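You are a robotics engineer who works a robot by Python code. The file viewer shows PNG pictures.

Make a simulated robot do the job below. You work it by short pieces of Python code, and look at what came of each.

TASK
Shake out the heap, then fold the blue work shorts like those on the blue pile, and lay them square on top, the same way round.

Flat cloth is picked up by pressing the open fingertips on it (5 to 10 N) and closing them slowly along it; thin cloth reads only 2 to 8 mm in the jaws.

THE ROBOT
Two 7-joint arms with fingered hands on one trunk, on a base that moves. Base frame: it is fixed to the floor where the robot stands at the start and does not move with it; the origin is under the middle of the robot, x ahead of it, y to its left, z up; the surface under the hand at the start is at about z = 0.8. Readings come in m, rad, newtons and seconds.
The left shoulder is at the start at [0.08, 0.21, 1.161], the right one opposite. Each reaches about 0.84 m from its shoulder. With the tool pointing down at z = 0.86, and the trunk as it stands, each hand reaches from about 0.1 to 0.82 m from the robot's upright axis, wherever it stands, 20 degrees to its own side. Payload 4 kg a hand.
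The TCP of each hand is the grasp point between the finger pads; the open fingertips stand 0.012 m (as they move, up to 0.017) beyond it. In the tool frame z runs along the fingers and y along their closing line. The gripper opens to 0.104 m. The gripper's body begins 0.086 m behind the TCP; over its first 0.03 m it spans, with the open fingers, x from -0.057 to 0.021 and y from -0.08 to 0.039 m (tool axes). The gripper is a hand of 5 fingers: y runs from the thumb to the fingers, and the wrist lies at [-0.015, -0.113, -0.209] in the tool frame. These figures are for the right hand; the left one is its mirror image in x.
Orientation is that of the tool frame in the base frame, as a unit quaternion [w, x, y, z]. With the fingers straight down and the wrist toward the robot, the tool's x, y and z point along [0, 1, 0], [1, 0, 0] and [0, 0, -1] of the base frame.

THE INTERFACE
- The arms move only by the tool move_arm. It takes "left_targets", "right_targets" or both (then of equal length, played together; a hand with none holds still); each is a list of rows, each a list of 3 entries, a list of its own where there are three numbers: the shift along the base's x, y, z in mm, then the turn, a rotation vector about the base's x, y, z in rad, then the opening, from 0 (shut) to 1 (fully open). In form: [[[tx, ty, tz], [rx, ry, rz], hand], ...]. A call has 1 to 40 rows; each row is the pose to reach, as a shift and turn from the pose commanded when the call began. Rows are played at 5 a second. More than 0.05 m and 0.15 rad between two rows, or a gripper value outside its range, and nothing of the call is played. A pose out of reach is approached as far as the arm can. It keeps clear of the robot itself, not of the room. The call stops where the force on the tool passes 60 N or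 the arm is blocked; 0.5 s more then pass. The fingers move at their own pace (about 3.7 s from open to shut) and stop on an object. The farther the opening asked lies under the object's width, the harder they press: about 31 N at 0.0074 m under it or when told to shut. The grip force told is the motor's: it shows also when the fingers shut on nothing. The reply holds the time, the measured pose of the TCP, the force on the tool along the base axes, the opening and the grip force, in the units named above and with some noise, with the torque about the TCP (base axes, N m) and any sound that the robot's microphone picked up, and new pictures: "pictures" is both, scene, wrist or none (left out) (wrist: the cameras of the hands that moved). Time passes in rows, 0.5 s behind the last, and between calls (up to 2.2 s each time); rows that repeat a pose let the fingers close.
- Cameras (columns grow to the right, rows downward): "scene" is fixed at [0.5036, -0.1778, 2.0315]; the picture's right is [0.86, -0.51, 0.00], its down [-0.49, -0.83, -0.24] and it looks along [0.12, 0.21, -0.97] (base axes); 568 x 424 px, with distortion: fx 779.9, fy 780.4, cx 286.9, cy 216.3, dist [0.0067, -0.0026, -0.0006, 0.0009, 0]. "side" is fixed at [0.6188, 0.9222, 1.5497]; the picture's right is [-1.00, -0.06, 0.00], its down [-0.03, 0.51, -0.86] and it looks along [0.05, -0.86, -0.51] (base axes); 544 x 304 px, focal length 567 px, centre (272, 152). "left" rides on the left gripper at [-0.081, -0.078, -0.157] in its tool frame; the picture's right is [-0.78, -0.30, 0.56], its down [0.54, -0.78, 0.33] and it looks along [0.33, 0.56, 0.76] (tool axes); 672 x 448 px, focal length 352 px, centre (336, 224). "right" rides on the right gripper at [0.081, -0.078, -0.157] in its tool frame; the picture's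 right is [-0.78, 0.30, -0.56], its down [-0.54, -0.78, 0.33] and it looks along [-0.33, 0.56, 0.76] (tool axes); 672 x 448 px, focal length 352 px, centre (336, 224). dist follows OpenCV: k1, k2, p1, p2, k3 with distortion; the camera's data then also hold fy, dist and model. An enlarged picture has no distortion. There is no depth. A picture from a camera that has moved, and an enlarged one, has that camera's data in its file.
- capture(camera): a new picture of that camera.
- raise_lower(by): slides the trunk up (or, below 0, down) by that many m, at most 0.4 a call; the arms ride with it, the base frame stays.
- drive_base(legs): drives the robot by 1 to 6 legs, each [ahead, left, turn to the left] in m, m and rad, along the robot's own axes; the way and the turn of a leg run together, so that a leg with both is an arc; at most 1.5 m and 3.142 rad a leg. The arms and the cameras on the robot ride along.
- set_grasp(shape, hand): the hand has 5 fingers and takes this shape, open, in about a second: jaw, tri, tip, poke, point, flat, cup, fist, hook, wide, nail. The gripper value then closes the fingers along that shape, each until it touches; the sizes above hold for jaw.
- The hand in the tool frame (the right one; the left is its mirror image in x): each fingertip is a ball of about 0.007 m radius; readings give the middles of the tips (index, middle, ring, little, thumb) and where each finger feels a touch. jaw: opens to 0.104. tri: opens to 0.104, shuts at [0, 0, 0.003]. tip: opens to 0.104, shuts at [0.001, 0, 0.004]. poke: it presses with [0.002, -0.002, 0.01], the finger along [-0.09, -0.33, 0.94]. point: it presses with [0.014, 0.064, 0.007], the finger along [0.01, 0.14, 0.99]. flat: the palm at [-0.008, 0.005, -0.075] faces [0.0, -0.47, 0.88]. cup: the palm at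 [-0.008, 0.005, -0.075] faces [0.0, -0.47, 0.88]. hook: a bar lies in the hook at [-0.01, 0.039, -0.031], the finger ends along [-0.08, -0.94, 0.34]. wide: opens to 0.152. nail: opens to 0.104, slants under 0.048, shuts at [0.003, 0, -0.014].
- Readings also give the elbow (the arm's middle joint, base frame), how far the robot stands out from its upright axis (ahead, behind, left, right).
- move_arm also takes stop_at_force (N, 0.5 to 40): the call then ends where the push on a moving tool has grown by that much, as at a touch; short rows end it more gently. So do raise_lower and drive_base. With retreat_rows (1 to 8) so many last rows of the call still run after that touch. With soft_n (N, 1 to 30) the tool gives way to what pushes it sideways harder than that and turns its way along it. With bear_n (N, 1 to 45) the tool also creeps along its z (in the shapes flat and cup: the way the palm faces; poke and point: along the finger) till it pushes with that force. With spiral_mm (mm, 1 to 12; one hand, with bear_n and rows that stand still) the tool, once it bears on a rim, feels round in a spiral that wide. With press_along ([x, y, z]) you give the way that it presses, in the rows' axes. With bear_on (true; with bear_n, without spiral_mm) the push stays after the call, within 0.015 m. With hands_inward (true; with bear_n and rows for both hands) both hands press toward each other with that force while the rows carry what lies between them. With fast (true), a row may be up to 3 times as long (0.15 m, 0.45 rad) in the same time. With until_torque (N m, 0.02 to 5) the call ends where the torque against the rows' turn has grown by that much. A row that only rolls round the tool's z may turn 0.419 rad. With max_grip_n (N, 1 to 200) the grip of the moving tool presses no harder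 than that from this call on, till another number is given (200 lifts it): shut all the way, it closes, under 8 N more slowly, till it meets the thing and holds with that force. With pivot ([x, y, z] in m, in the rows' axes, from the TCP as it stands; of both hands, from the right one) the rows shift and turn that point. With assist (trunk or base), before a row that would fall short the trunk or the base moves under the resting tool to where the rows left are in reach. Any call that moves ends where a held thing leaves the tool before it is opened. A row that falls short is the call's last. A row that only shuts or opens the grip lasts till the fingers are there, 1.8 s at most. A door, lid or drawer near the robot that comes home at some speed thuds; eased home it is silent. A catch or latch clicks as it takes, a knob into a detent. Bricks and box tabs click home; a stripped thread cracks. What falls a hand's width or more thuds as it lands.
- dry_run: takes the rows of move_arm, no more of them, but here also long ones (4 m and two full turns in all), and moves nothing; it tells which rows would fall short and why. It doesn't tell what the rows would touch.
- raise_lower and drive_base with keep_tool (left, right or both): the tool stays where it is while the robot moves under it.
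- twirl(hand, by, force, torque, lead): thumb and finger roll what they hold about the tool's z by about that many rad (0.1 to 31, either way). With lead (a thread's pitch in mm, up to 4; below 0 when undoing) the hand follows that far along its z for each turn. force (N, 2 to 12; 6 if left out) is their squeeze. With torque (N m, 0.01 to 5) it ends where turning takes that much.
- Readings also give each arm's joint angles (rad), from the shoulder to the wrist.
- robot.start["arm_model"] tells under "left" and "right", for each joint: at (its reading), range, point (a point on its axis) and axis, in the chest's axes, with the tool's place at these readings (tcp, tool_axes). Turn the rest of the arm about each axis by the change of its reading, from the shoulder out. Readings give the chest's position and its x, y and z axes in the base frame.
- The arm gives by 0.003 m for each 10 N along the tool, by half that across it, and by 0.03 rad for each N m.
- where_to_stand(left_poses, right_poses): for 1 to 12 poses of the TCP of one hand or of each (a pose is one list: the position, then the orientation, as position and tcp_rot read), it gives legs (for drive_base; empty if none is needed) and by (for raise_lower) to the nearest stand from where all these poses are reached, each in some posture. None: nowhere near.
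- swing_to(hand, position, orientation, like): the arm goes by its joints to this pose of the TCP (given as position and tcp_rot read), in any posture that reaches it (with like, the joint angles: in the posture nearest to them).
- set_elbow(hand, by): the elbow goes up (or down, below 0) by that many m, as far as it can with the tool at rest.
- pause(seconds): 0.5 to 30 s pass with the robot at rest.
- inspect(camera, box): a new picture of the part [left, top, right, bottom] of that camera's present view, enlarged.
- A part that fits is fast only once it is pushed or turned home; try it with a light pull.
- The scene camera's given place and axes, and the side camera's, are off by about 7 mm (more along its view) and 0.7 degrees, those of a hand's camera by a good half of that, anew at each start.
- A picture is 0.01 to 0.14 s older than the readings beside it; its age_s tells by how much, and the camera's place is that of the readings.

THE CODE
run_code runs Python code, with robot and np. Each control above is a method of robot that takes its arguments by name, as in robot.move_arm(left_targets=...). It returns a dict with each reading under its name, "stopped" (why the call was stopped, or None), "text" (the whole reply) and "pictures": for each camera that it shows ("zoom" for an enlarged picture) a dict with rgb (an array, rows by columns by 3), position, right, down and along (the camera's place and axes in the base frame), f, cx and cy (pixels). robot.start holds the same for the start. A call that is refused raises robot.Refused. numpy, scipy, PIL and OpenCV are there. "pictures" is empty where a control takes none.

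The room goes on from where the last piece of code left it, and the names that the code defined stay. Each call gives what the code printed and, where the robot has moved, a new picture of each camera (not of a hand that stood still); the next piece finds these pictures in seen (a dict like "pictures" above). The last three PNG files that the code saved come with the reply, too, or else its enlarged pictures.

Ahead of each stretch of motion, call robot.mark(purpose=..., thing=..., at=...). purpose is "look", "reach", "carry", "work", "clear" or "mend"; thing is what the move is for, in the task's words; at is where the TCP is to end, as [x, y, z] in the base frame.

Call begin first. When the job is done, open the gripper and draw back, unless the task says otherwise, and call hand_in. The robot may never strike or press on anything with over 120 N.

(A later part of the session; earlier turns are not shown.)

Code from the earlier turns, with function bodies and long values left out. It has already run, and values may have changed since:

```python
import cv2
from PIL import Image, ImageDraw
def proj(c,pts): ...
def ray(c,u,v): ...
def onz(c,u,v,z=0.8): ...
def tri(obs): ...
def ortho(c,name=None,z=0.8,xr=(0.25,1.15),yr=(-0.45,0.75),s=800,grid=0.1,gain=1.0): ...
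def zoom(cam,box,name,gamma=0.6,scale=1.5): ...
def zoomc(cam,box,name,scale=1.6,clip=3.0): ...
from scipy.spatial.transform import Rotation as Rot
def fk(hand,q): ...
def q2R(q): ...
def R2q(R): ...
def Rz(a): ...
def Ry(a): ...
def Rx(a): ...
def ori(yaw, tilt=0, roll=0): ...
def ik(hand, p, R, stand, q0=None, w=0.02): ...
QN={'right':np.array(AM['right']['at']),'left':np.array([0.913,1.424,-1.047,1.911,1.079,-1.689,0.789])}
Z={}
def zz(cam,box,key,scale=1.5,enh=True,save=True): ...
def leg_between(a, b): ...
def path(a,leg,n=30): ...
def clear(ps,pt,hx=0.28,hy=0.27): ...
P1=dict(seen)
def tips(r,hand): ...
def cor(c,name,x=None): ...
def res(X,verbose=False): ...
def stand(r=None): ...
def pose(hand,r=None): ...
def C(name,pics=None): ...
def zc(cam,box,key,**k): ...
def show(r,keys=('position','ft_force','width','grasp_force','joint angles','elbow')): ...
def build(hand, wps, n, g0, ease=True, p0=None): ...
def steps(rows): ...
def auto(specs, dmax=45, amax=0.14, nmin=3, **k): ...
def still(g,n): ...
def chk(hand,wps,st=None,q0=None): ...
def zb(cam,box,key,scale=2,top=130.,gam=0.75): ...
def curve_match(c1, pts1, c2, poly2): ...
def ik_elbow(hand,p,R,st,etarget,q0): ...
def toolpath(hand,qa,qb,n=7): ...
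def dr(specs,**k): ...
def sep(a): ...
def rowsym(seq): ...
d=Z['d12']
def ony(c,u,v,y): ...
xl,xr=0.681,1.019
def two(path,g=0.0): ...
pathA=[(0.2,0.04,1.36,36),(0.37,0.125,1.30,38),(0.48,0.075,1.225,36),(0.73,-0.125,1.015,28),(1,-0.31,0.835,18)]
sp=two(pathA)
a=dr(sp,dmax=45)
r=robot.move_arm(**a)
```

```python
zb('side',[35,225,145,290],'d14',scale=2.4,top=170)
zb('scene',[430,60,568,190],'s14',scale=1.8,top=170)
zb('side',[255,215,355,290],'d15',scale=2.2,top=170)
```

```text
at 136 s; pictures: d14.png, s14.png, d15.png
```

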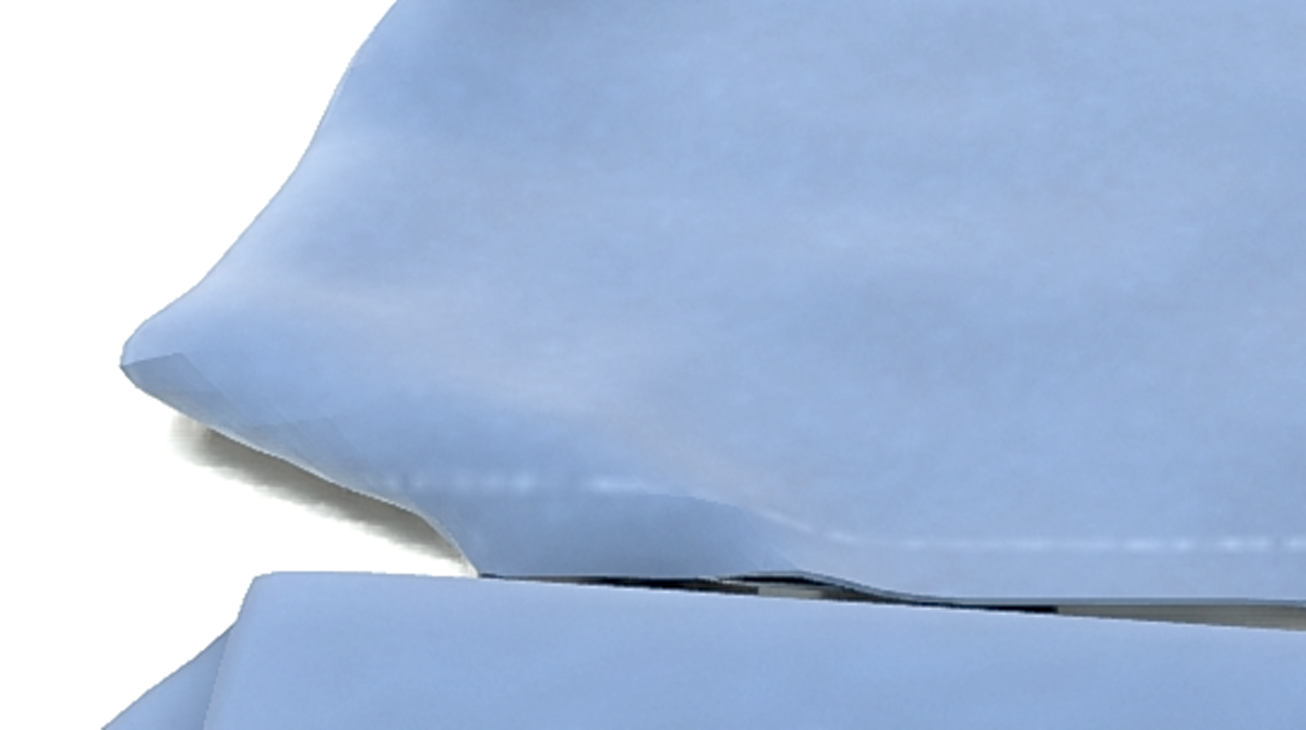

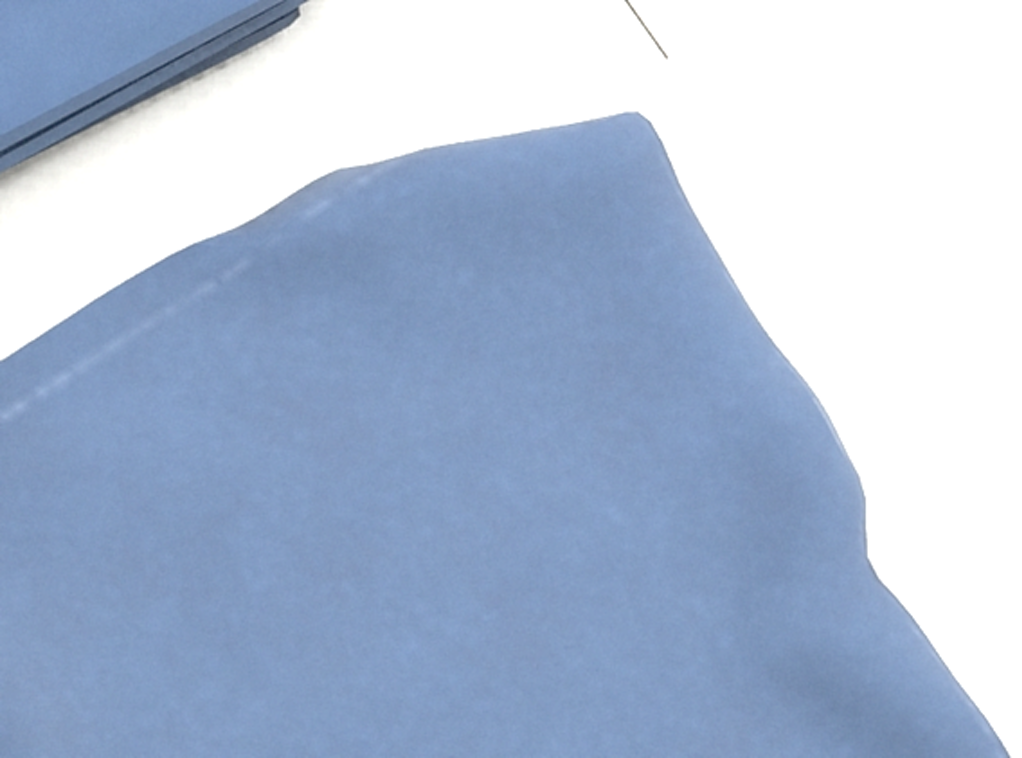

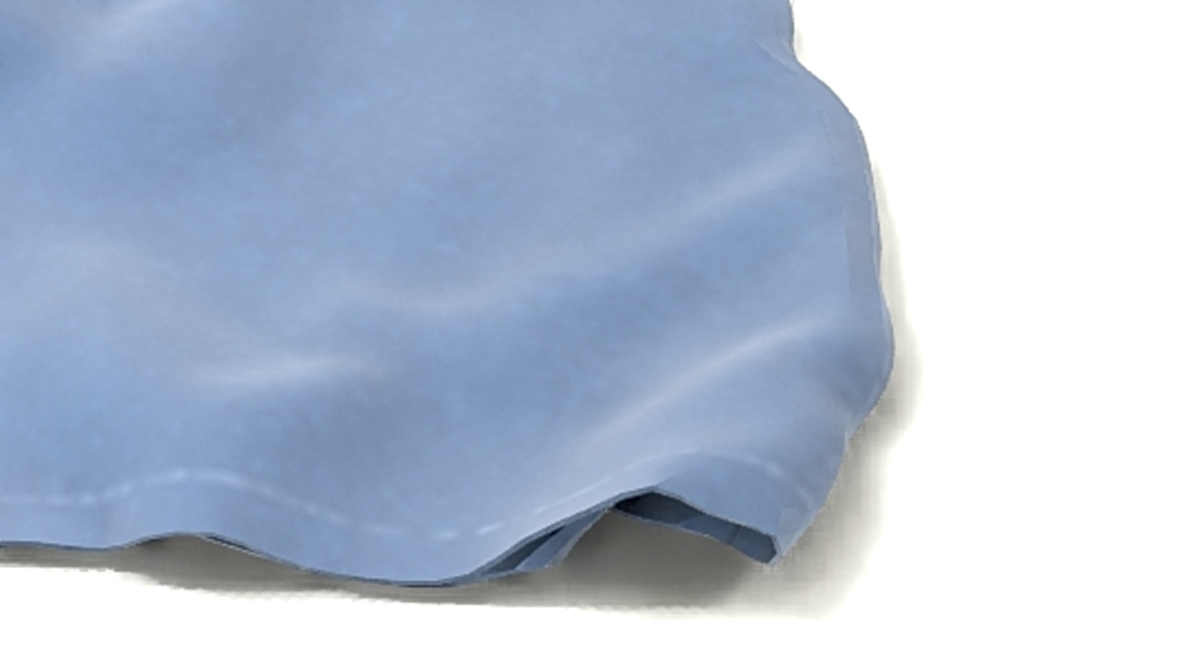

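```python
l1=cor(P1['left'],'left'); lc=C('left'); rc=C('right')
for z in (0.12,0.2,0.75):
    print(z,onz(l1,330,319,z),onz(l1,600,338,z),'| now',onz(lc,422,340,z),onz(lc,452,445,z))
c=robot.capture(camera='left')['pictures']['left']; Image.fromarray(cv2.resize((255*(c['rgb']/255.)**0.7).astype(np.uint8)[250:,150:],None,fx=2.5,fy=2.5)).save('a.png')
Image.fromarray(cv2.resize((255*(P1['right']['rgb']/255.)**0.7).astype(np.uint8)[:330,:400],None,fx=2.5,fy=2.5)).save('b.png')
Image.fromarray(cv2.resize((255*(P1['left']['rgb']/255.)**0.7).astype(np.uint8)[280:,280:],None,fx=3,fy=3)).save('c.png')
```

```text
0.12 [0.491 0.537 0.12 ] [ 0.486 -0.261  0.12 ] | now [0.46  0.066 0.12 ] [ 0.448 -0.185  0.12 ]
0.2 [0.484 0.48  0.2  ] [ 0.48 -0.26  0.2 ] | now [0.489 0.018 0.2  ] [ 0.478 -0.209  0.2  ]
0.75 [0.437 0.086 0.75 ] [ 0.435 -0.25   0.75 ] | now [ 0.688 -0.311  0.75 ] [ 0.685 -0.375  0.75 ]
at 136 s; pictures: a.png, b.png, c.png
```

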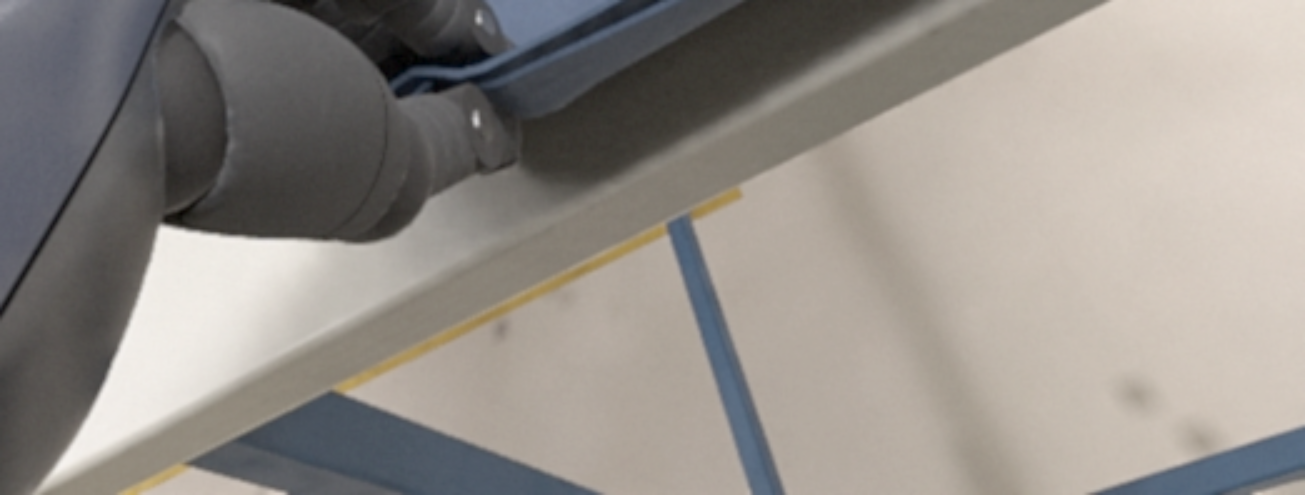

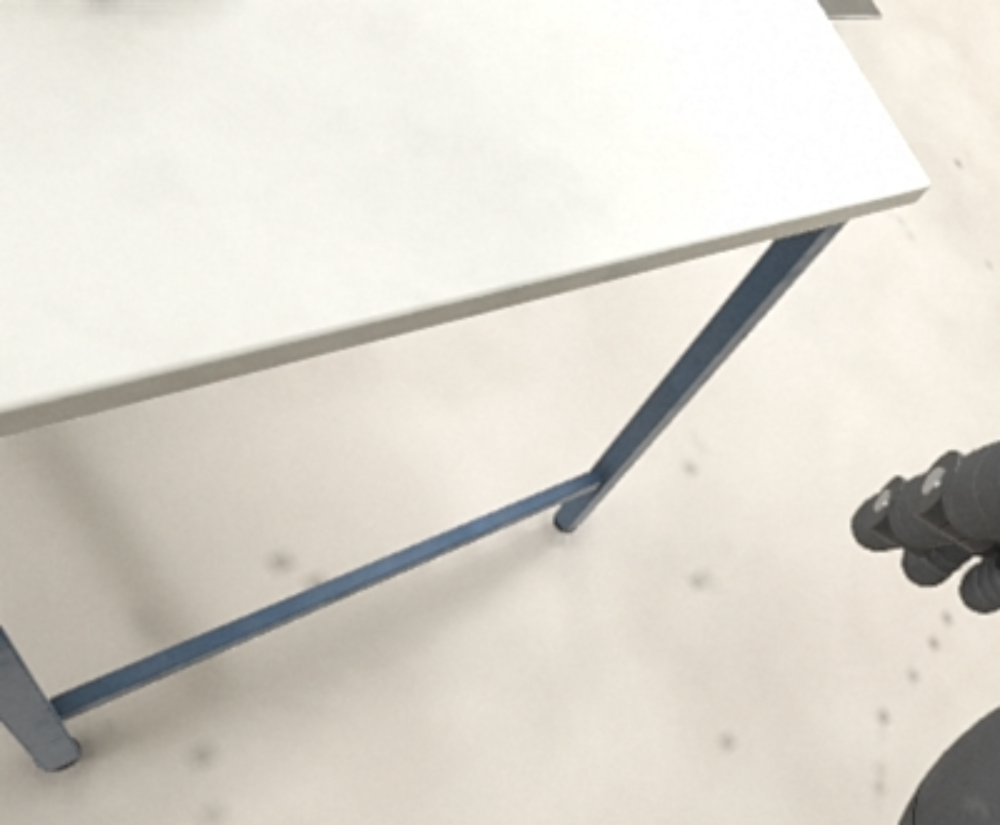

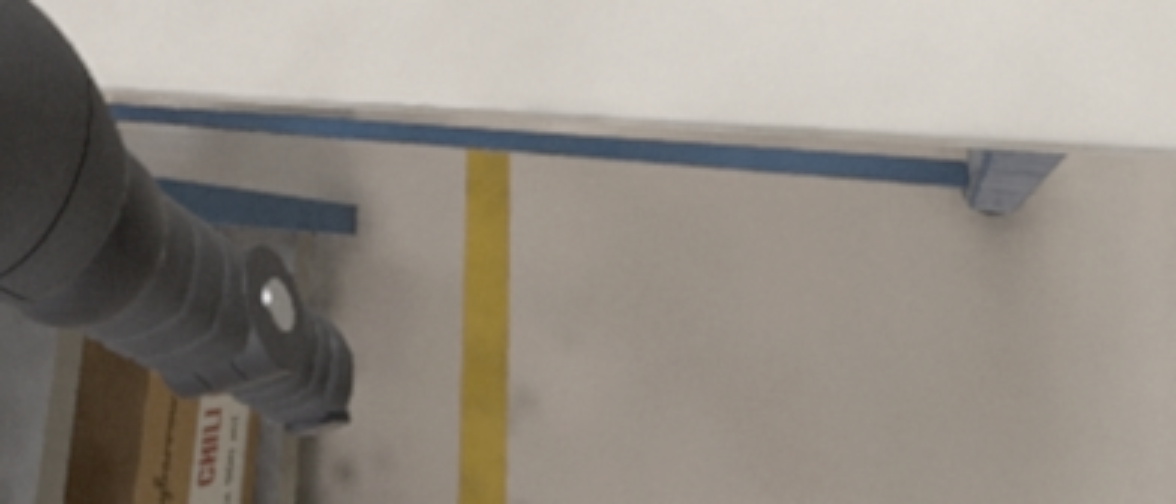

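```python
robot.mark(purpose='clear',thing='blue work shorts',at=[0.66,-0.33,0.96])
specs={}
for h,x in (('left',0.682),('right',1.018)):
    specs[h]=([(1,[x,-0.331,0.826],ori(90,22),0)],0)
a=auto(specs,nmin=3)
a2={}
for h,x,xe in (('left',0.682,0.66),('right',1.018,1.04)):
    rows=a[h+'_targets']; rows.append([rows[-1][0],rows[-1][1],0.3])
    p,R=pose(h)
    up=build(h,[(0.4,[x,-0.343,0.872],ori(90,18),0.5),(1,[xe,-0.32,0.97],ori(90,0),0.75)],8,0.3,p0=(np.array([x,-0.331,0.826]),ori(90,22)))
    for w in up:
        P_=np.array([x,-0.331,0.826])+np.array(w[0])/1000; R_=Rot.from_rotvec(w[1]).as_matrix()@ori(90,22)
        rows.append([list(map(float,(P_-p)*1000)),list(map(float,Rot.from_matrix(R_@R.T).as_rotvec())),w[2]])
    a2[h+'_targets']=rows
print(robot.dry_run(**a2)['text'].split('\n')[0])
r=robot.move_arm(**a2); show(r)
ortho(cor(robot.capture(camera='scene')['pictures']['scene'],'scene'),'o1.png',z=0.805,xr=(0.42,1.2),yr=(-0.42,0.3),s=1300)
```

```text
left hand would fall short: row 3, 4, 5, 6, 7 (row 3: joint 3 at its end (1 is at the shoulder); short by 0.008 m and 0.017 rad; another posture of the arm reaches the last pose; with assist the robot looks for a place from which the rows are in reach)
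t 136.6 stopped None chest [0.8455, -0.7335, 1.3598]
left position=[0.682, -0.3238, 0.8292] ft_force=[3.9, 1.9, -0.5] width=0.0 grasp_force=31.3 joint angles=[1.408, 0.654, -2.562, 1.529, -0.888, -0.852, 1.878] elbow=[0.44, -0.637, 1.132]
right position=[1.0181, -0.3227, 0.8305] ft_force=[-5.1, 1.9, 0.1] width=0.0 grasp_force=31.0 joint angles=[1.527, 0.644, -2.564, 1.543, -0.895, -0.773, 1.81] elbow=[1.249, -0.657, 1.13]
  | right hand out of reach, approached as far as the arm can: row 2 (row 2: joint 3 at its end (1 is at the shoulder); short by 0.003 m and 0.017 rad)
  | left joints allow a turn about the tool's z of: [5.411, -2.269]
  | right joints allow a turn about the tool's z of: [2.269, -5.411]
at 137 s; pictures: scene, right, left, side, o1.png
```

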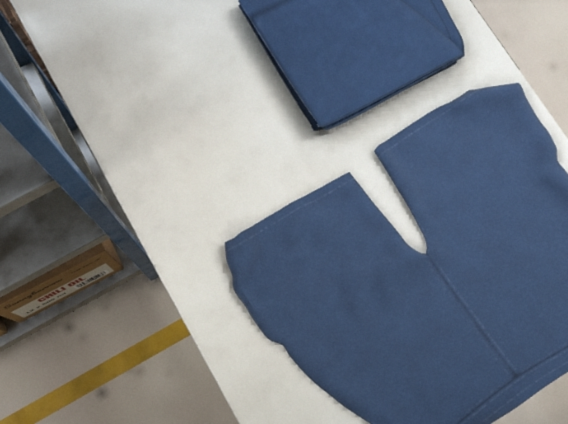

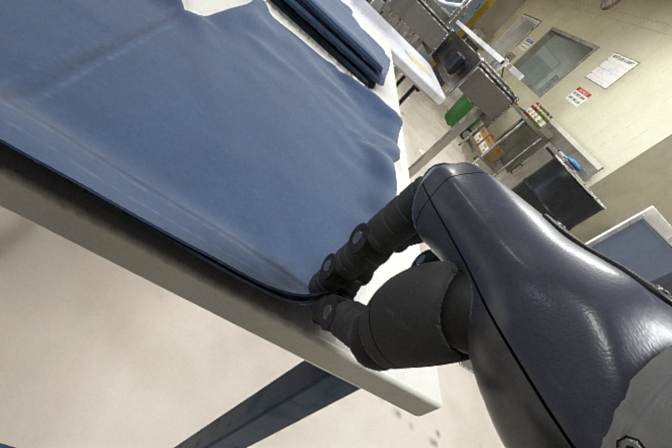

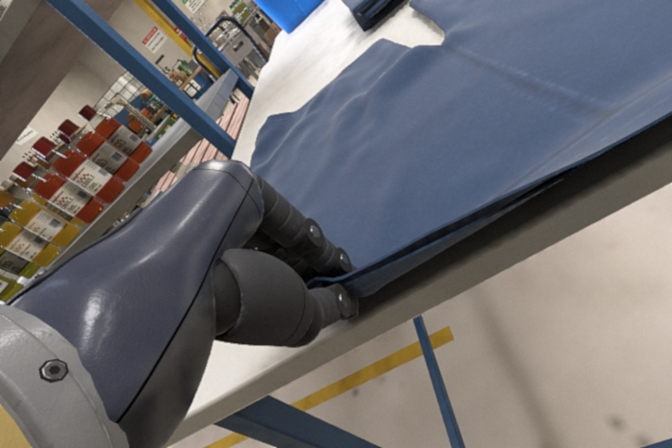

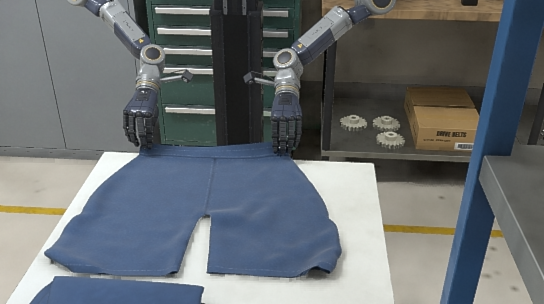

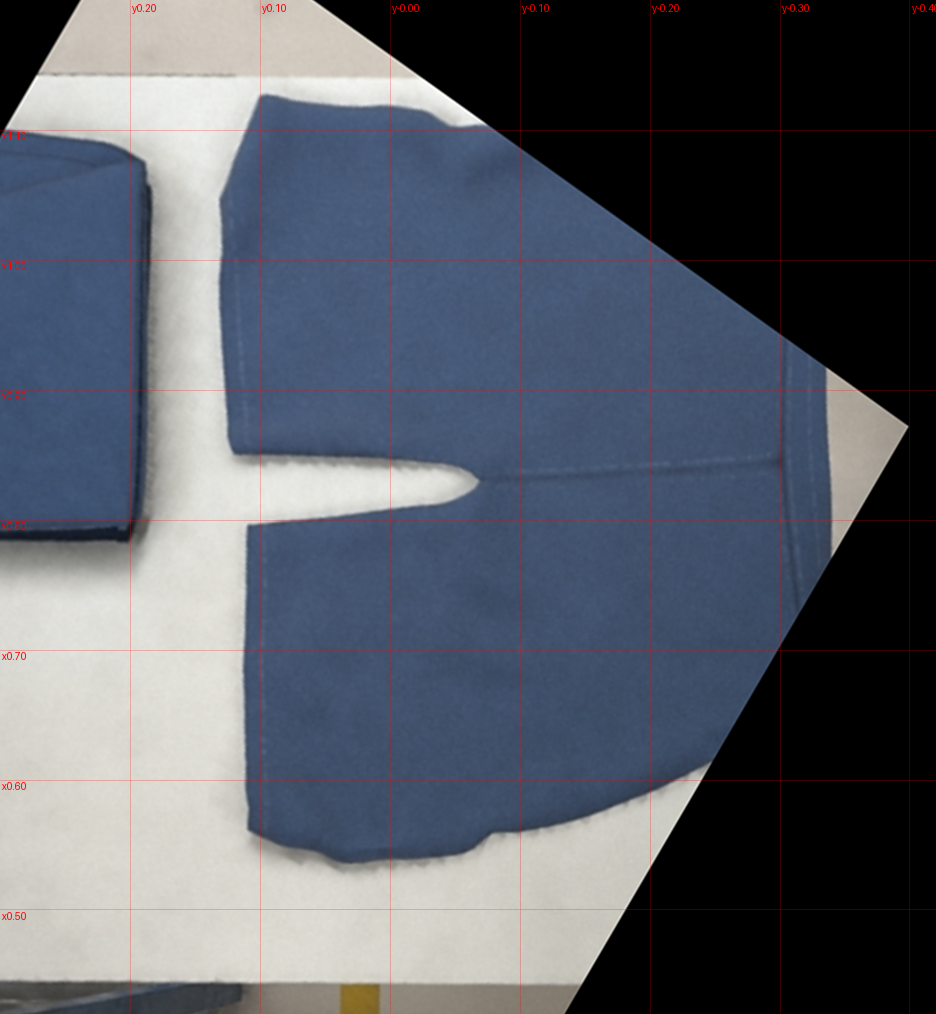

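```python
def seq(hand,segs,g0):
    # segs: list of ('move',wps,n) or ('grip',g,n); rows relative to the present pose
    p,R=pose(hand); cp,cR,cg=p,R,g0; rows=[]
    def add(P_,R_,g): rows.append([list(map(float,(P_-p)*1000)),list(map(float,Rot.from_matrix(R_@R.T).as_rotvec())),float(g)])
    for sgm in segs:
        if sgm[0]=='grip':
            for _ in range(sgm[2]): add(cp,cR,sgm[1])
            cg=sgm[1]
        else:
            for w in build(hand,sgm[1],sgm[2],cg,p0=(cp,cR)):
                add(cp+np.array(w[0])/1000,Rot.from_rotvec(w[1]).as_matrix()@cR,w[2])
            cp,cR,cg=np.array(sgm[1][-1][1],float),sgm[1][-1][2],sgm[1][-1][3]
    return rows
def go(a,**k):
    for h,v in a.items(): print(h,len(v),'rows, max step',np.round(steps(v),3))
    t=robot.dry_run(**a)['text'].split('\n')[0]
    if not t.startswith('every'): print('NOT RUN:',t); return None
    r=robot.move_arm(**a,**k); show(r); return r
a={}
for h,x,xe in (('left',0.682,0.66),('right',1.018,1.04)):
    a[h+'_targets']=seq(h,[('move',[(1,[x,-0.334,0.825],ori(90,8),0)],4),('grip',0.3,1),('move',[(0.4,[x,-0.342,0.872],ori(90,3),0.5),(1,[xe,-0.29,0.97],ori(90,0),0.7)],7)],0)
r=go(a) or r
ortho(cor(robot.capture(camera='scene')['pictures']['scene'],'scene'),'o1.png',z=0.805,xr=(0.42,1.2),yr=(-0.42,0.3),s=1300)
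```

```text
left_targets 12 rows, max step [31.39   0.067]
right_targets 12 rows, max step [31.39   0.063]
t 140.1 stopped None chest [0.8455, -0.733, 1.3605]
left position=[0.6599, -0.2911, 0.9701] ft_force=[1.5, -0.5, -0.6] width=0.071 grasp_force=0.1 joint angles=[1.121, 1.059, -2.014, 1.932, 0.323, -1.082, 1.192] elbow=[0.388, -0.558, 1.221]
right position=[1.0402, -0.29, 0.9701] ft_force=[-2.2, 1.4, -2.5] width=0.0703 grasp_force=0.1 joint angles=[1.173, 1.04, -2.004, 1.934, 0.328, -1.073, 1.131] elbow=[1.304, -0.569, 1.216]
  | left joints allow a turn about the tool's z of: [0.873, -1.222]
  | right joints allow a turn about the tool's z of: [1.222, -0.873]
at 140 s; pictures: scene, right, left, side, o1.png
```

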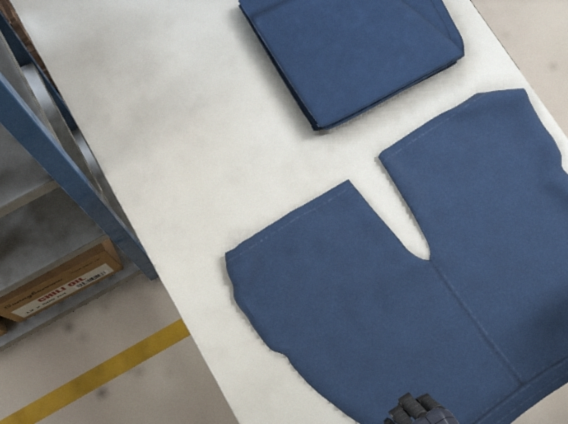

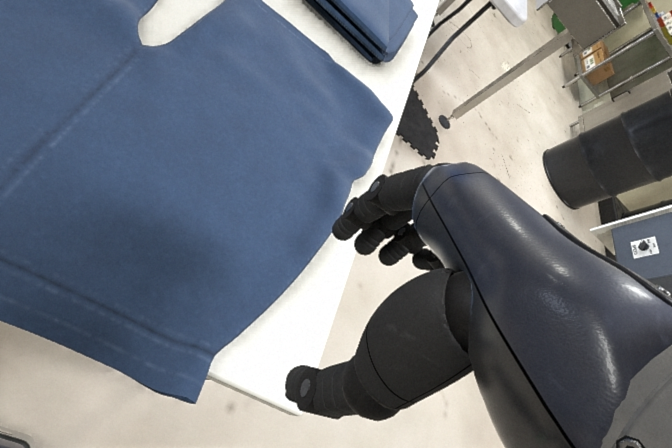

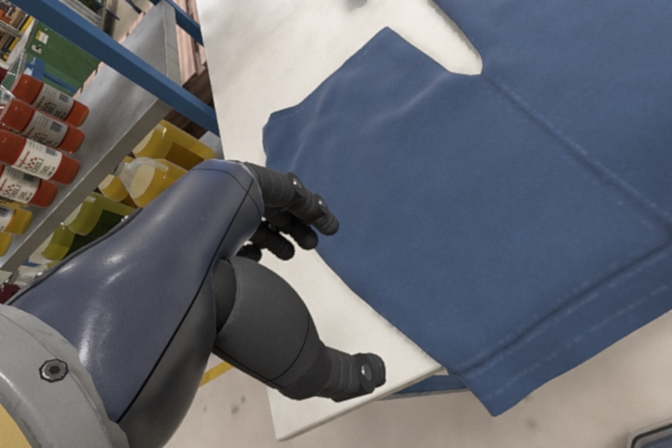

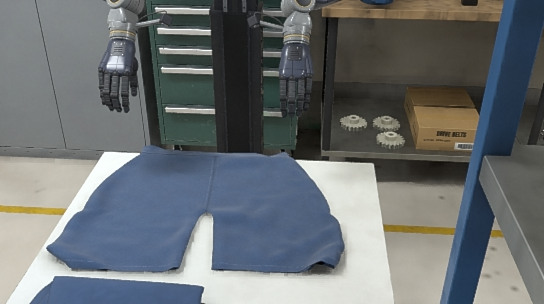

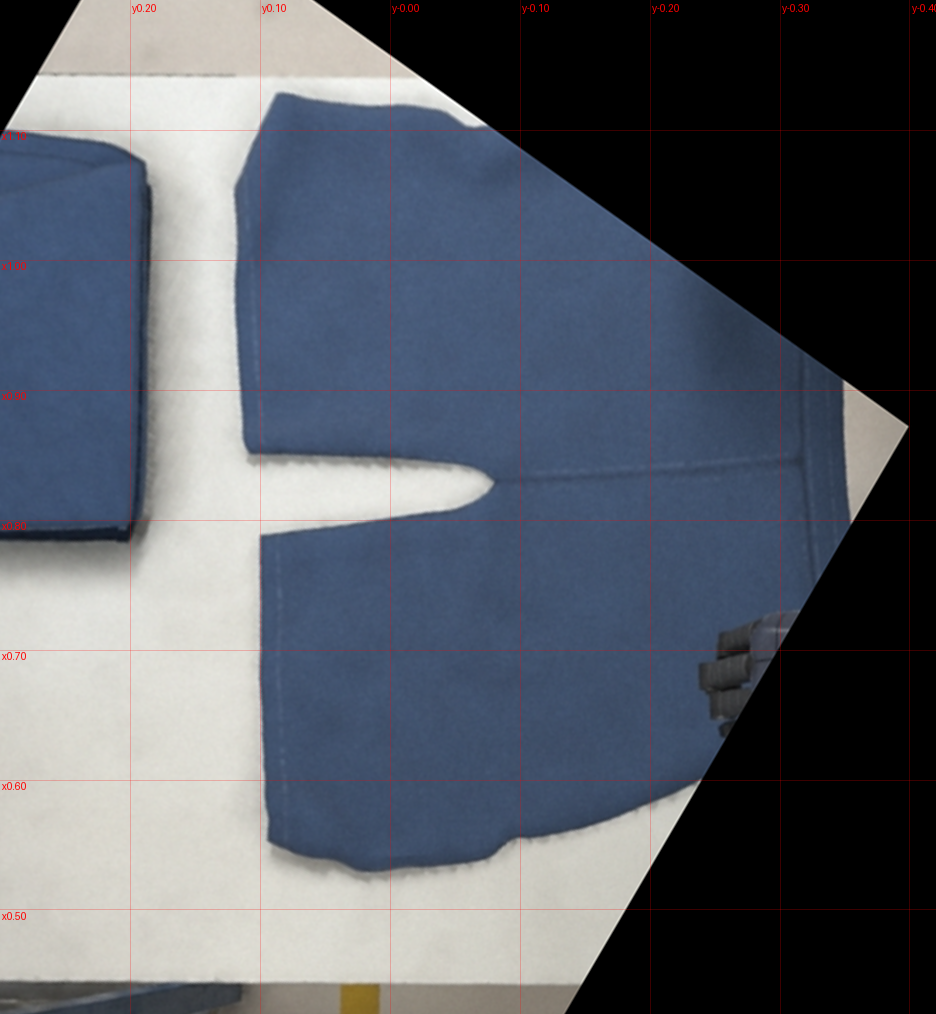

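```python
FL=C('left'); FR=C('right'); FS=C('scene'); FD=C('side')
ortho(FL,'o1.png',z=0.808,xr=(0.5,0.95),yr=(-0.42,0.16),s=1600,grid=0.05,gain=1.3)
ortho(FR,'o2.png',z=0.808,xr=(0.75,1.2),yr=(-0.42,0.16),s=1600,grid=0.05,gain=1.3)
zb('side',[30,130,390,290],'d13',scale=2.6,top=200)
d=Z['d13']
print('left waist corner',tri([(FL,493,416),(FD,289,153)]),'right',tri([(FR,196,403),(FD,146,146)]))
print('left wb seam',onz(FL,449,373,0.806),'right wb seam',onz(FR,214,355,0.806))
```

```text
left waist corner (array([ 0.66 , -0.371,  0.79 ]), [0.001855524857705098, 0.0018555248577049918]) right (array([ 1.037, -0.352,  0.809]), [0.0029533335856183366, 0.002953333585618376])
left wb seam [ 0.649 -0.331  0.806] right wb seam [ 1.036 -0.314  0.806]
at 140 s; pictures: o1.png, o2.png, d13.png
```

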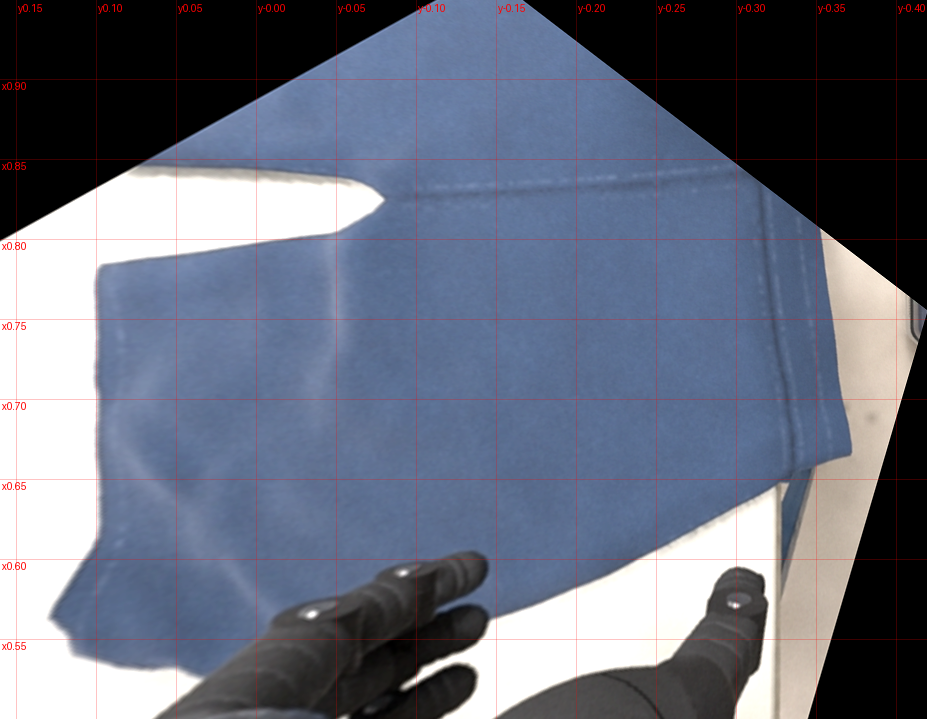

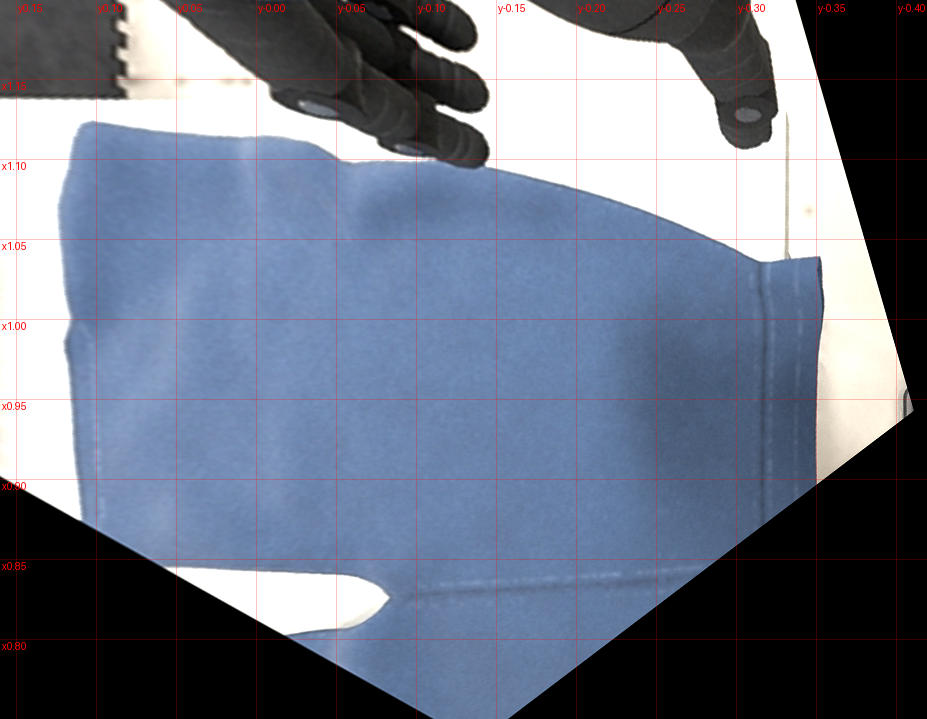

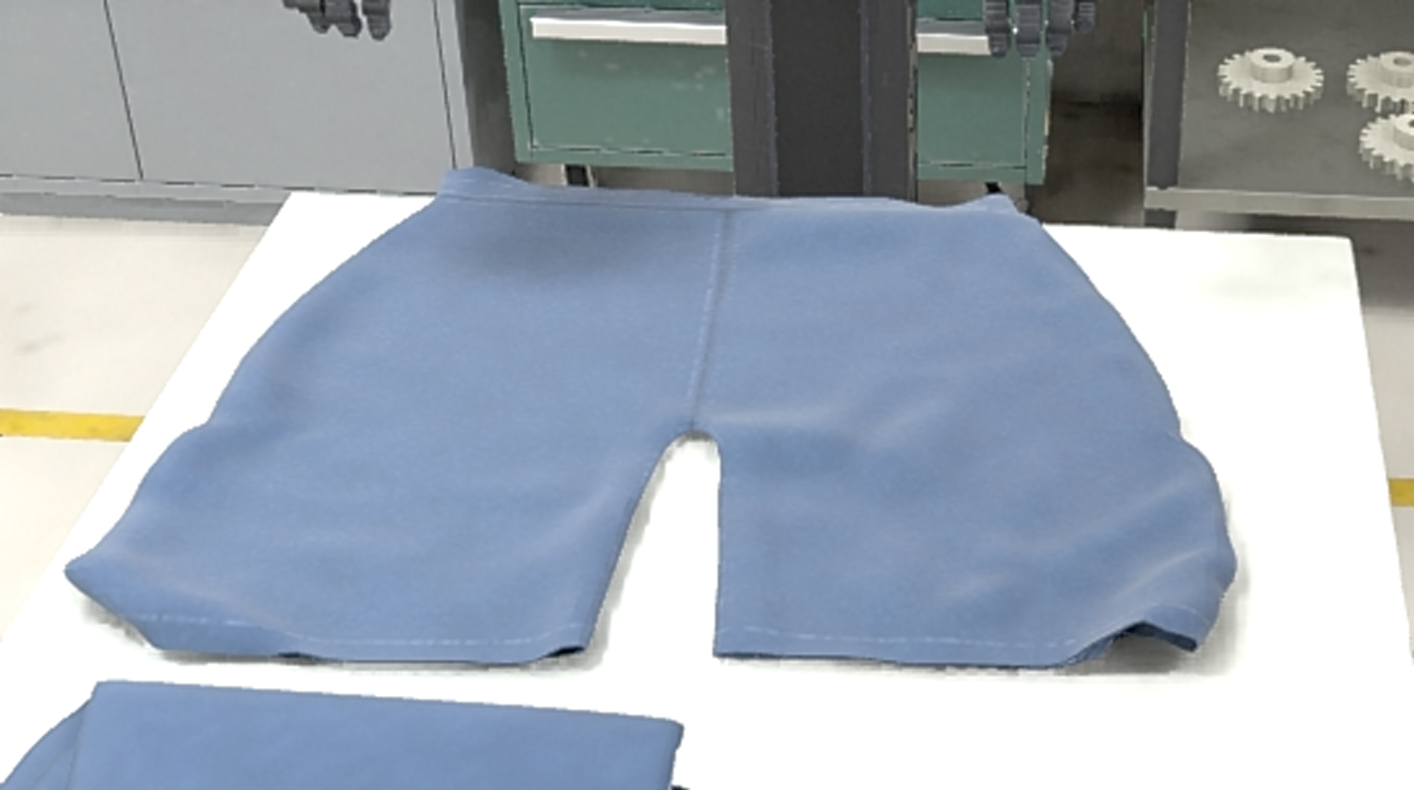

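```python
cur=r['robot x, y, heading']; print(cur)
W=[cur,[1.33,-0.72,np.radians(118)],[1.555,-0.25,np.radians(160)],[1.32,0.055,np.radians(188)]]
legs=[leg_between(W[i],W[i+1]) for i in range(3)]
for i in range(3):
    ps=path(W[i],legs[i]); print(np.array(legs[i]),'min dist to leg',np.linalg.norm(ps[:,:2]-[1.10,-0.30],axis=1).min(),'square clr',clear(ps,(1.10,-0.30),0.27,0.27))
stF=(1.32,0.055,188,1.16)
chk('right',[(1,[0.56,0.06,0.815],ori(184),0),(1,[0.695,0.075,1.02],ori(184,5),0)],st=stF,q0=QN['right'])
chk('left',[(1,[0.66,-0.308,0.815],ori(184),0),(1,[0.725,-0.30,0.92],ori(184,5),0)],st=stF,q0=QN['left'])
stG=(1.56,0.075,188,1.16)
chk('right',[(1,[1.06,0.10,0.83],ori(184,25),0)],st=stG,q0=QN['right'])
chk('left',[(1,[1.0,-0.285,0.83],ori(184,25),0)],st=stG,q0=QN['left'])
```

```text
[0.8471, -0.7325, 1.575]
[-0.107 -0.476  0.484] min dist to leg 0.45475261646613774 square clr 0.1603640764829523
[ 0.142 -0.514  0.733] min dist to leg 0.43647655216967923 square clr 0.14031650782850286
[ 0.268 -0.282  0.489] min dist to leg 0.4118838797692875 square clr 0.030250513300146883
right [0.56  0.06  0.815] q [ 0.006  1.274 -1.249  0.344  0.851 -0.818  0.546] err 0.000 0.000 elbow [0.93  0.232 1.068] wrist [0.672 0.083 1.024]
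right [0.695 0.075 1.02 ] q [ 0.444  1.441 -1.21   1.449  0.782 -1.488  0.939] err 0.000 0.000 elbow [0.938 0.358 1.115] wrist [0.825 0.099 1.219]
left [ 0.66  -0.308  0.815] q [ 0.536  1.156 -1.229  0.787  0.943 -0.867  0.166] err 0.000 0.000 elbow [ 1.073 -0.349  1.034] wrist [ 0.774 -0.315  1.024]
left [ 0.725 -0.3    0.92 ] q [ 0.822  1.181 -1.221  1.358  0.852 -1.115  0.371] err 0.000 0.000 elbow [ 1.131 -0.401  1.04 ] wrist [ 0.857 -0.306  1.119]
right [1.06 0.1  0.83] q [ 0.759  0.923 -1.975  1.912 -0.259 -1.373  1.572] err 0.000 0.000 elbow [1.267 0.428 0.986] wrist [1.25  0.128 0.972]
left [ 1.    -0.285  0.83 ] q [ 1.198  0.775 -1.502  1.558  0.374 -0.581  0.457] err 0.000 0.000 elbow [ 1.484 -0.352  0.945] wrist [ 1.192 -0.287  0.972]
at 140 s; pictures: none, as the robot has not moved
```

```python
W=[cur,[1.33,-0.72,np.radians(118)],[1.56,-0.22,np.radians(160)],[1.305,0.08,np.radians(188)]]
legs=[leg_between(W[i],W[i+1]) for i in range(3)]
for i in range(3):
    ps=path(W[i],legs[i]); print(np.array(legs[i]),np.linalg.norm(ps[:,:2]-[1.10,-0.30],axis=1).min())
robot.mark(purpose='reach',thing='far side seam of the blue work shorts',at=[0.565,0.06,0.815])
r=robot.drive_base(legs=legs); show(r); print(r['robot x, y, heading'])
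```

```text
[-0.107 -0.476  0.484] 0.45475261646613774
[ 0.158 -0.54   0.733] 0.4353311350030585
[ 0.288 -0.274  0.489] 0.42442103102763945
t 148.6 stopped None chest [1.3032, 0.0776, 1.3606]
left position=[0.8887, -0.1641, 0.9696] ft_force=[-0.1, 1.2, 0.5] width=0.071 grasp_force=0.0 joint angles=[1.122, 1.059, -2.016, 1.93, 0.321, -1.079, 1.192] elbow=[1.189, -0.399, 1.221]
right position=[0.8384, 0.2143, 0.9696] ft_force=[0.0, -1.3, -1.6] width=0.0707 grasp_force=0.0 joint angles=[1.175, 1.04, -2.005, 1.932, 0.326, -1.068, 1.131] elbow=[1.083, 0.512, 1.216]
[1.3073, 0.077, -3.006]
at 149 s; pictures: scene, right, left, side
```

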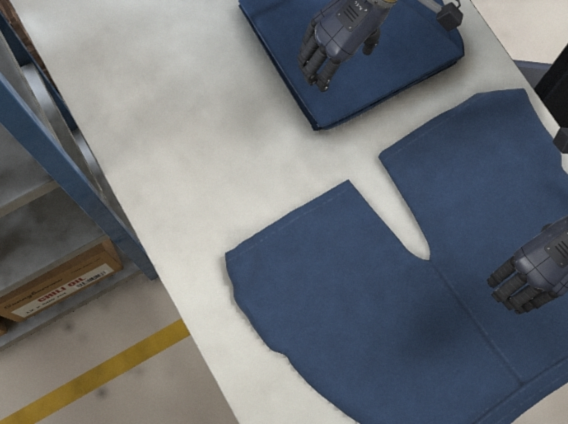

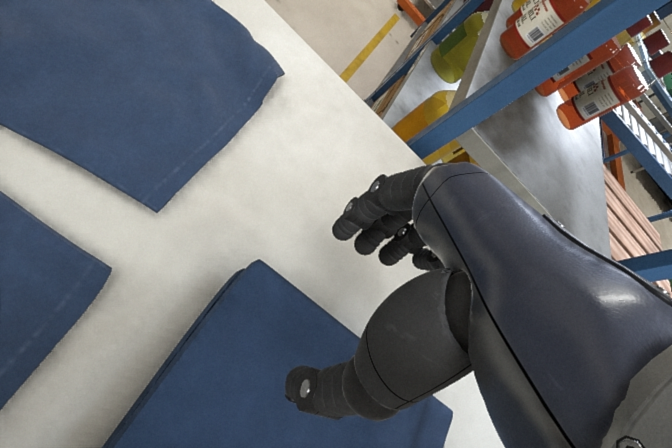

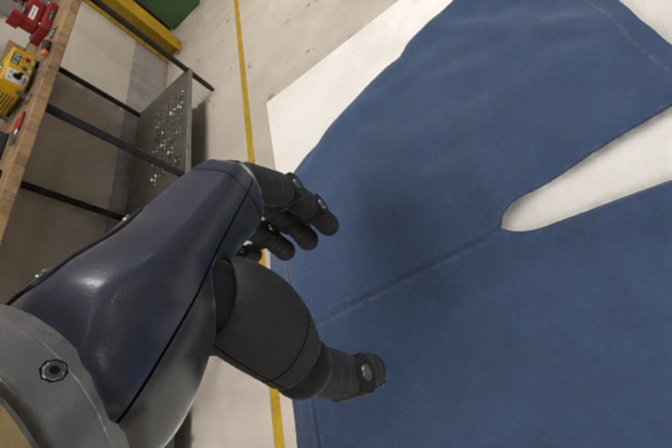

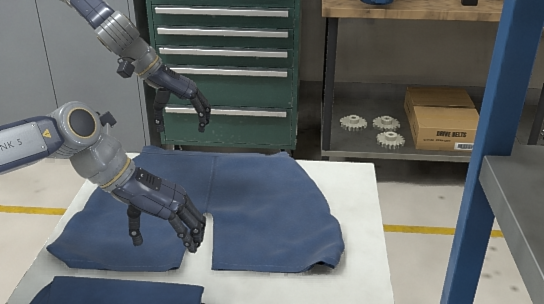

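```python
lc,rc,sc,dc=C('left'),C('right'),C('scene'),C('side')
print('crotch',tri([(lc,500,228),(sc,429.5,260)]),'inner hem',tri([(rc,157,212),(sc,349,180),(dc,213,270)]),'pile',onz(rc,259,260,0.844))
print('outer hem',tri([(rc,284,74),(sc,225,253),(dc,335,268)]))
st=stand()
for z in (1.16,1.12):
    s2=(st[0],st[1],st[2],z)
    chk('right',[(1,[0.559,0.06,0.812],ori(184.6),0)],st=s2,q0=QN['right']); chk('left',[(1,[0.657,-0.302,0.812],ori(184.6),0)],st=s2,q0=QN['left'])
zb('right',[170,0,330,130],'r16',scale=1.6,top=170)
```

```text
crotch (array([ 0.829, -0.081,  0.809]), [0.00018813796232383838, 0.00018813796232387394]) inner hem (array([0.789, 0.099, 0.801]), [0.0008165617853788204, 0.00115901630182524, 0.0015440701910389059]) pile [0.787 0.192 0.844]
outer hem (array([0.553, 0.091, 0.816]), [0.0032484573287562203, 0.0012511758017748039, 0.002474942587082749])
right [0.559 0.06  0.812] q [-0.002  1.257 -1.274  0.424  0.807 -0.848  0.634] err 0.000 0.000 elbow [0.915 0.254 1.063] wrist [0.671 0.084 1.021]
left [ 0.657 -0.302  0.812] q [ 0.61   1.135 -1.24   0.847  0.935 -0.875  0.162] err 0.000 0.000 elbow [ 1.07  -0.338  1.028] wrist [ 0.771 -0.308  1.021]
right [0.559 0.06  0.812] q [ 0.039  1.308 -1.266  0.516  0.811 -0.942  0.643] err 0.000 0.000 elbow [0.91  0.266 1.038] wrist [0.671 0.084 1.021]
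left [ 0.657 -0.302  0.812] q [ 0.628  1.192 -1.219  0.909  0.949 -0.962  0.184] err 0.000 0.000 elbow [ 1.069 -0.346  1.003] wrist [ 0.771 -0.308  1.021]
at 149 s; pictures: r16.png
```

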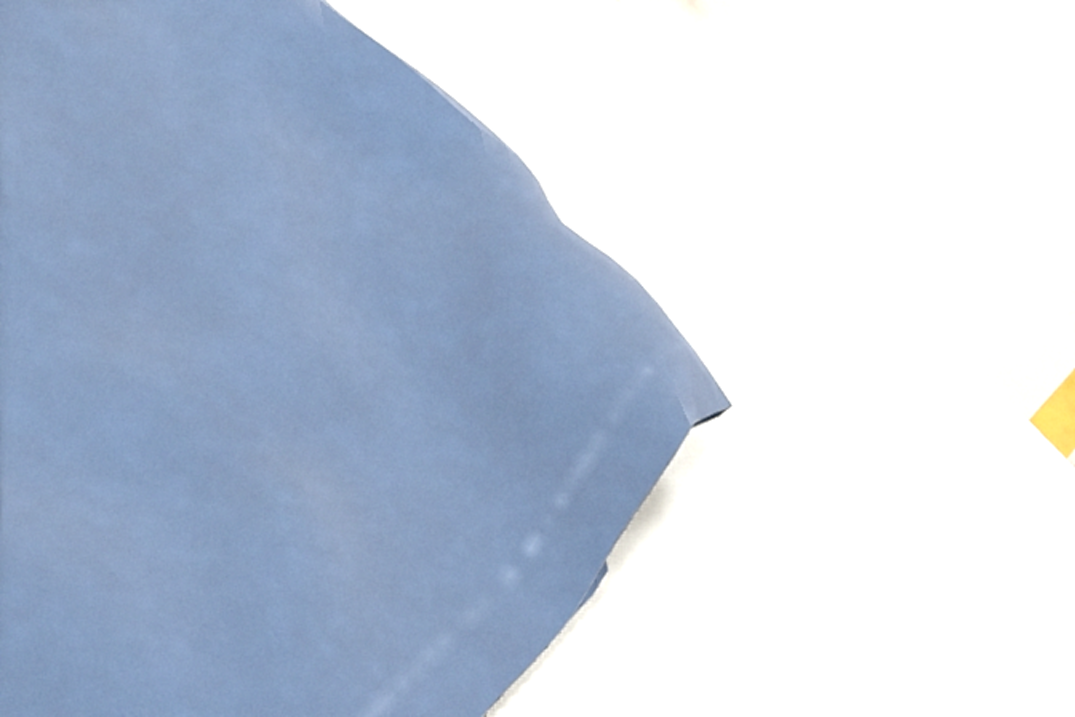

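```python
RF=ori(184.6)
pH=np.array([0.561,0.058]); pW=np.array([0.657,-0.302])
robot.mark(purpose='reach',thing='far side seam of the blue work shorts',at=[0.561,0.058,0.815])
a=auto({'right':([(1,[*pH,1.06],RF,0.55)],0.7),'left':([(1,[*pW,1.06],RF,0.55)],0.7)},dmax=42)
r=go(a) or r
r=robot.raise_lower(by=-0.205); show(r)
```

```text
right_targets 10 rows, max step [41.217  0.006]
left_targets 10 rows, max step [35.414  0.006]
t 151.1 stopped None chest [1.3019, 0.0761, 1.3603]
left position=[0.6581, -0.303, 1.0602] ft_force=[-0.3, 0.7, 0.7] width=0.057 grasp_force=0.0 joint angles=[0.691, 1.382, -1.585, 0.958, 1.237, -0.822, 0.314] elbow=[1.069, -0.371, 1.305]
right position=[0.5609, 0.0567, 1.0606] ft_force=[-0.3, -1.1, -2.2] width=0.0573 grasp_force=0.1 joint angles=[0.068, 1.346, -1.37, 0.585, 0.876, -0.955, 0.698] elbow=[0.907, 0.276, 1.289]
  | left joints allow a turn about the tool's z of: [0.873, -1.571]
  | right joints allow a turn about the tool's z of: [0.524, -0.698]
t 154.5 stopped None chest [1.3025, 0.0762, 1.155]
left position=[0.6572, -0.3028, 0.8555] ft_force=[-1.1, 0.3, 0.8] width=0.057 grasp_force=0.1 joint angles=[0.684, 1.391, -1.597, 0.951, 1.251, -0.817, 0.314] elbow=[1.067, -0.37, 1.102]
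right position=[0.561, 0.0568, 0.8555] ft_force=[-0.7, -1.0, -1.3] width=0.0573 grasp_force=0.0 joint angles=[0.068, 1.361, -1.421, 0.579, 0.923, -0.941, 0.707] elbow=[0.906, 0.276, 1.09]
at 155 s; pictures: scene, right, left, side
```

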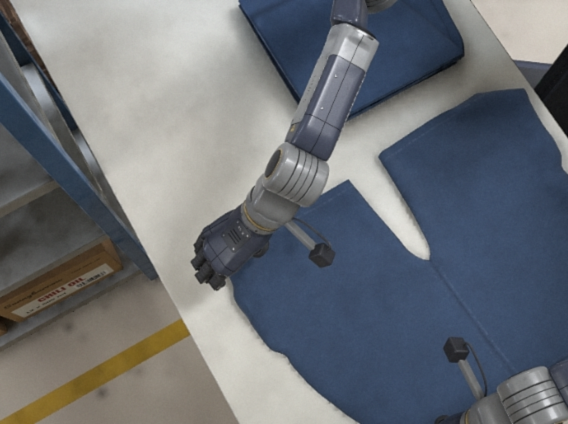

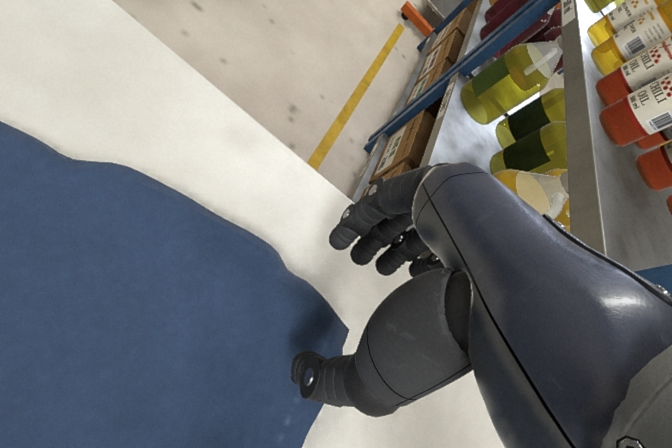

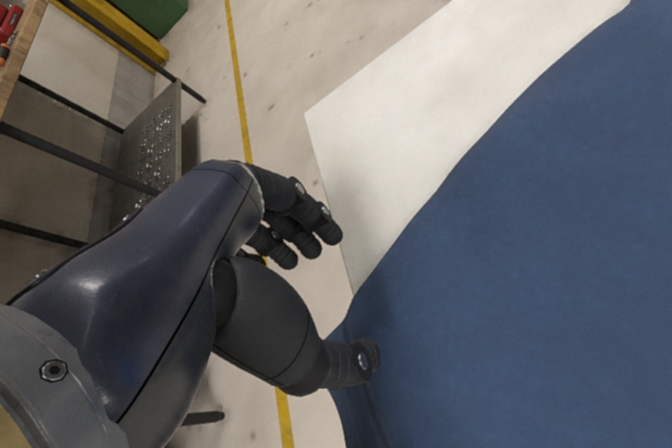

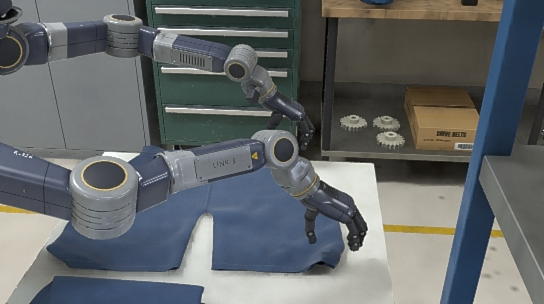

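```python
def marks(I,pts,xr,yr,s,col='red',rad=0.007):
    Dr=ImageDraw.Draw(I)
    for p in pts:
        u,v=(yr[1]-p[1])*s,(xr[1]-p[0])*s; Dr.ellipse([u-rad*s,v-rad*s,u+rad*s,v+rad*s],outline=col,width=2)
    return I
xr_,yr_=(0.55,0.78),(-0.40,-0.18)
marks(ortho(C('left'),z=0.805,xr=xr_,yr=yr_,s=3000,grid=0.02,gain=1.4),tips(r,'left'),xr_,yr_,3000).save('o1.png')
xr_,yr_=(0.48,0.68),(-0.06,0.16)
marks(ortho(C('right'),z=0.815,xr=xr_,yr=yr_,s=3000,grid=0.02,gain=1.4),tips(r,'right'),xr_,yr_,3000).save('o2.png')
print(tips(r,'left'),tips(r,'right'))
```

```text
[[ 0.621 -0.3    0.852]
 [ 0.622 -0.317  0.851]
 [ 0.622 -0.333  0.855]
 [ 0.623 -0.348  0.868]
 [ 0.693 -0.3    0.853]] [[0.526 0.048 0.852]
 [0.524 0.066 0.852]
 [0.523 0.081 0.856]
 [0.52  0.096 0.868]
 [0.598 0.06  0.852]]
at 155 s; pictures: o1.png, o2.png
```

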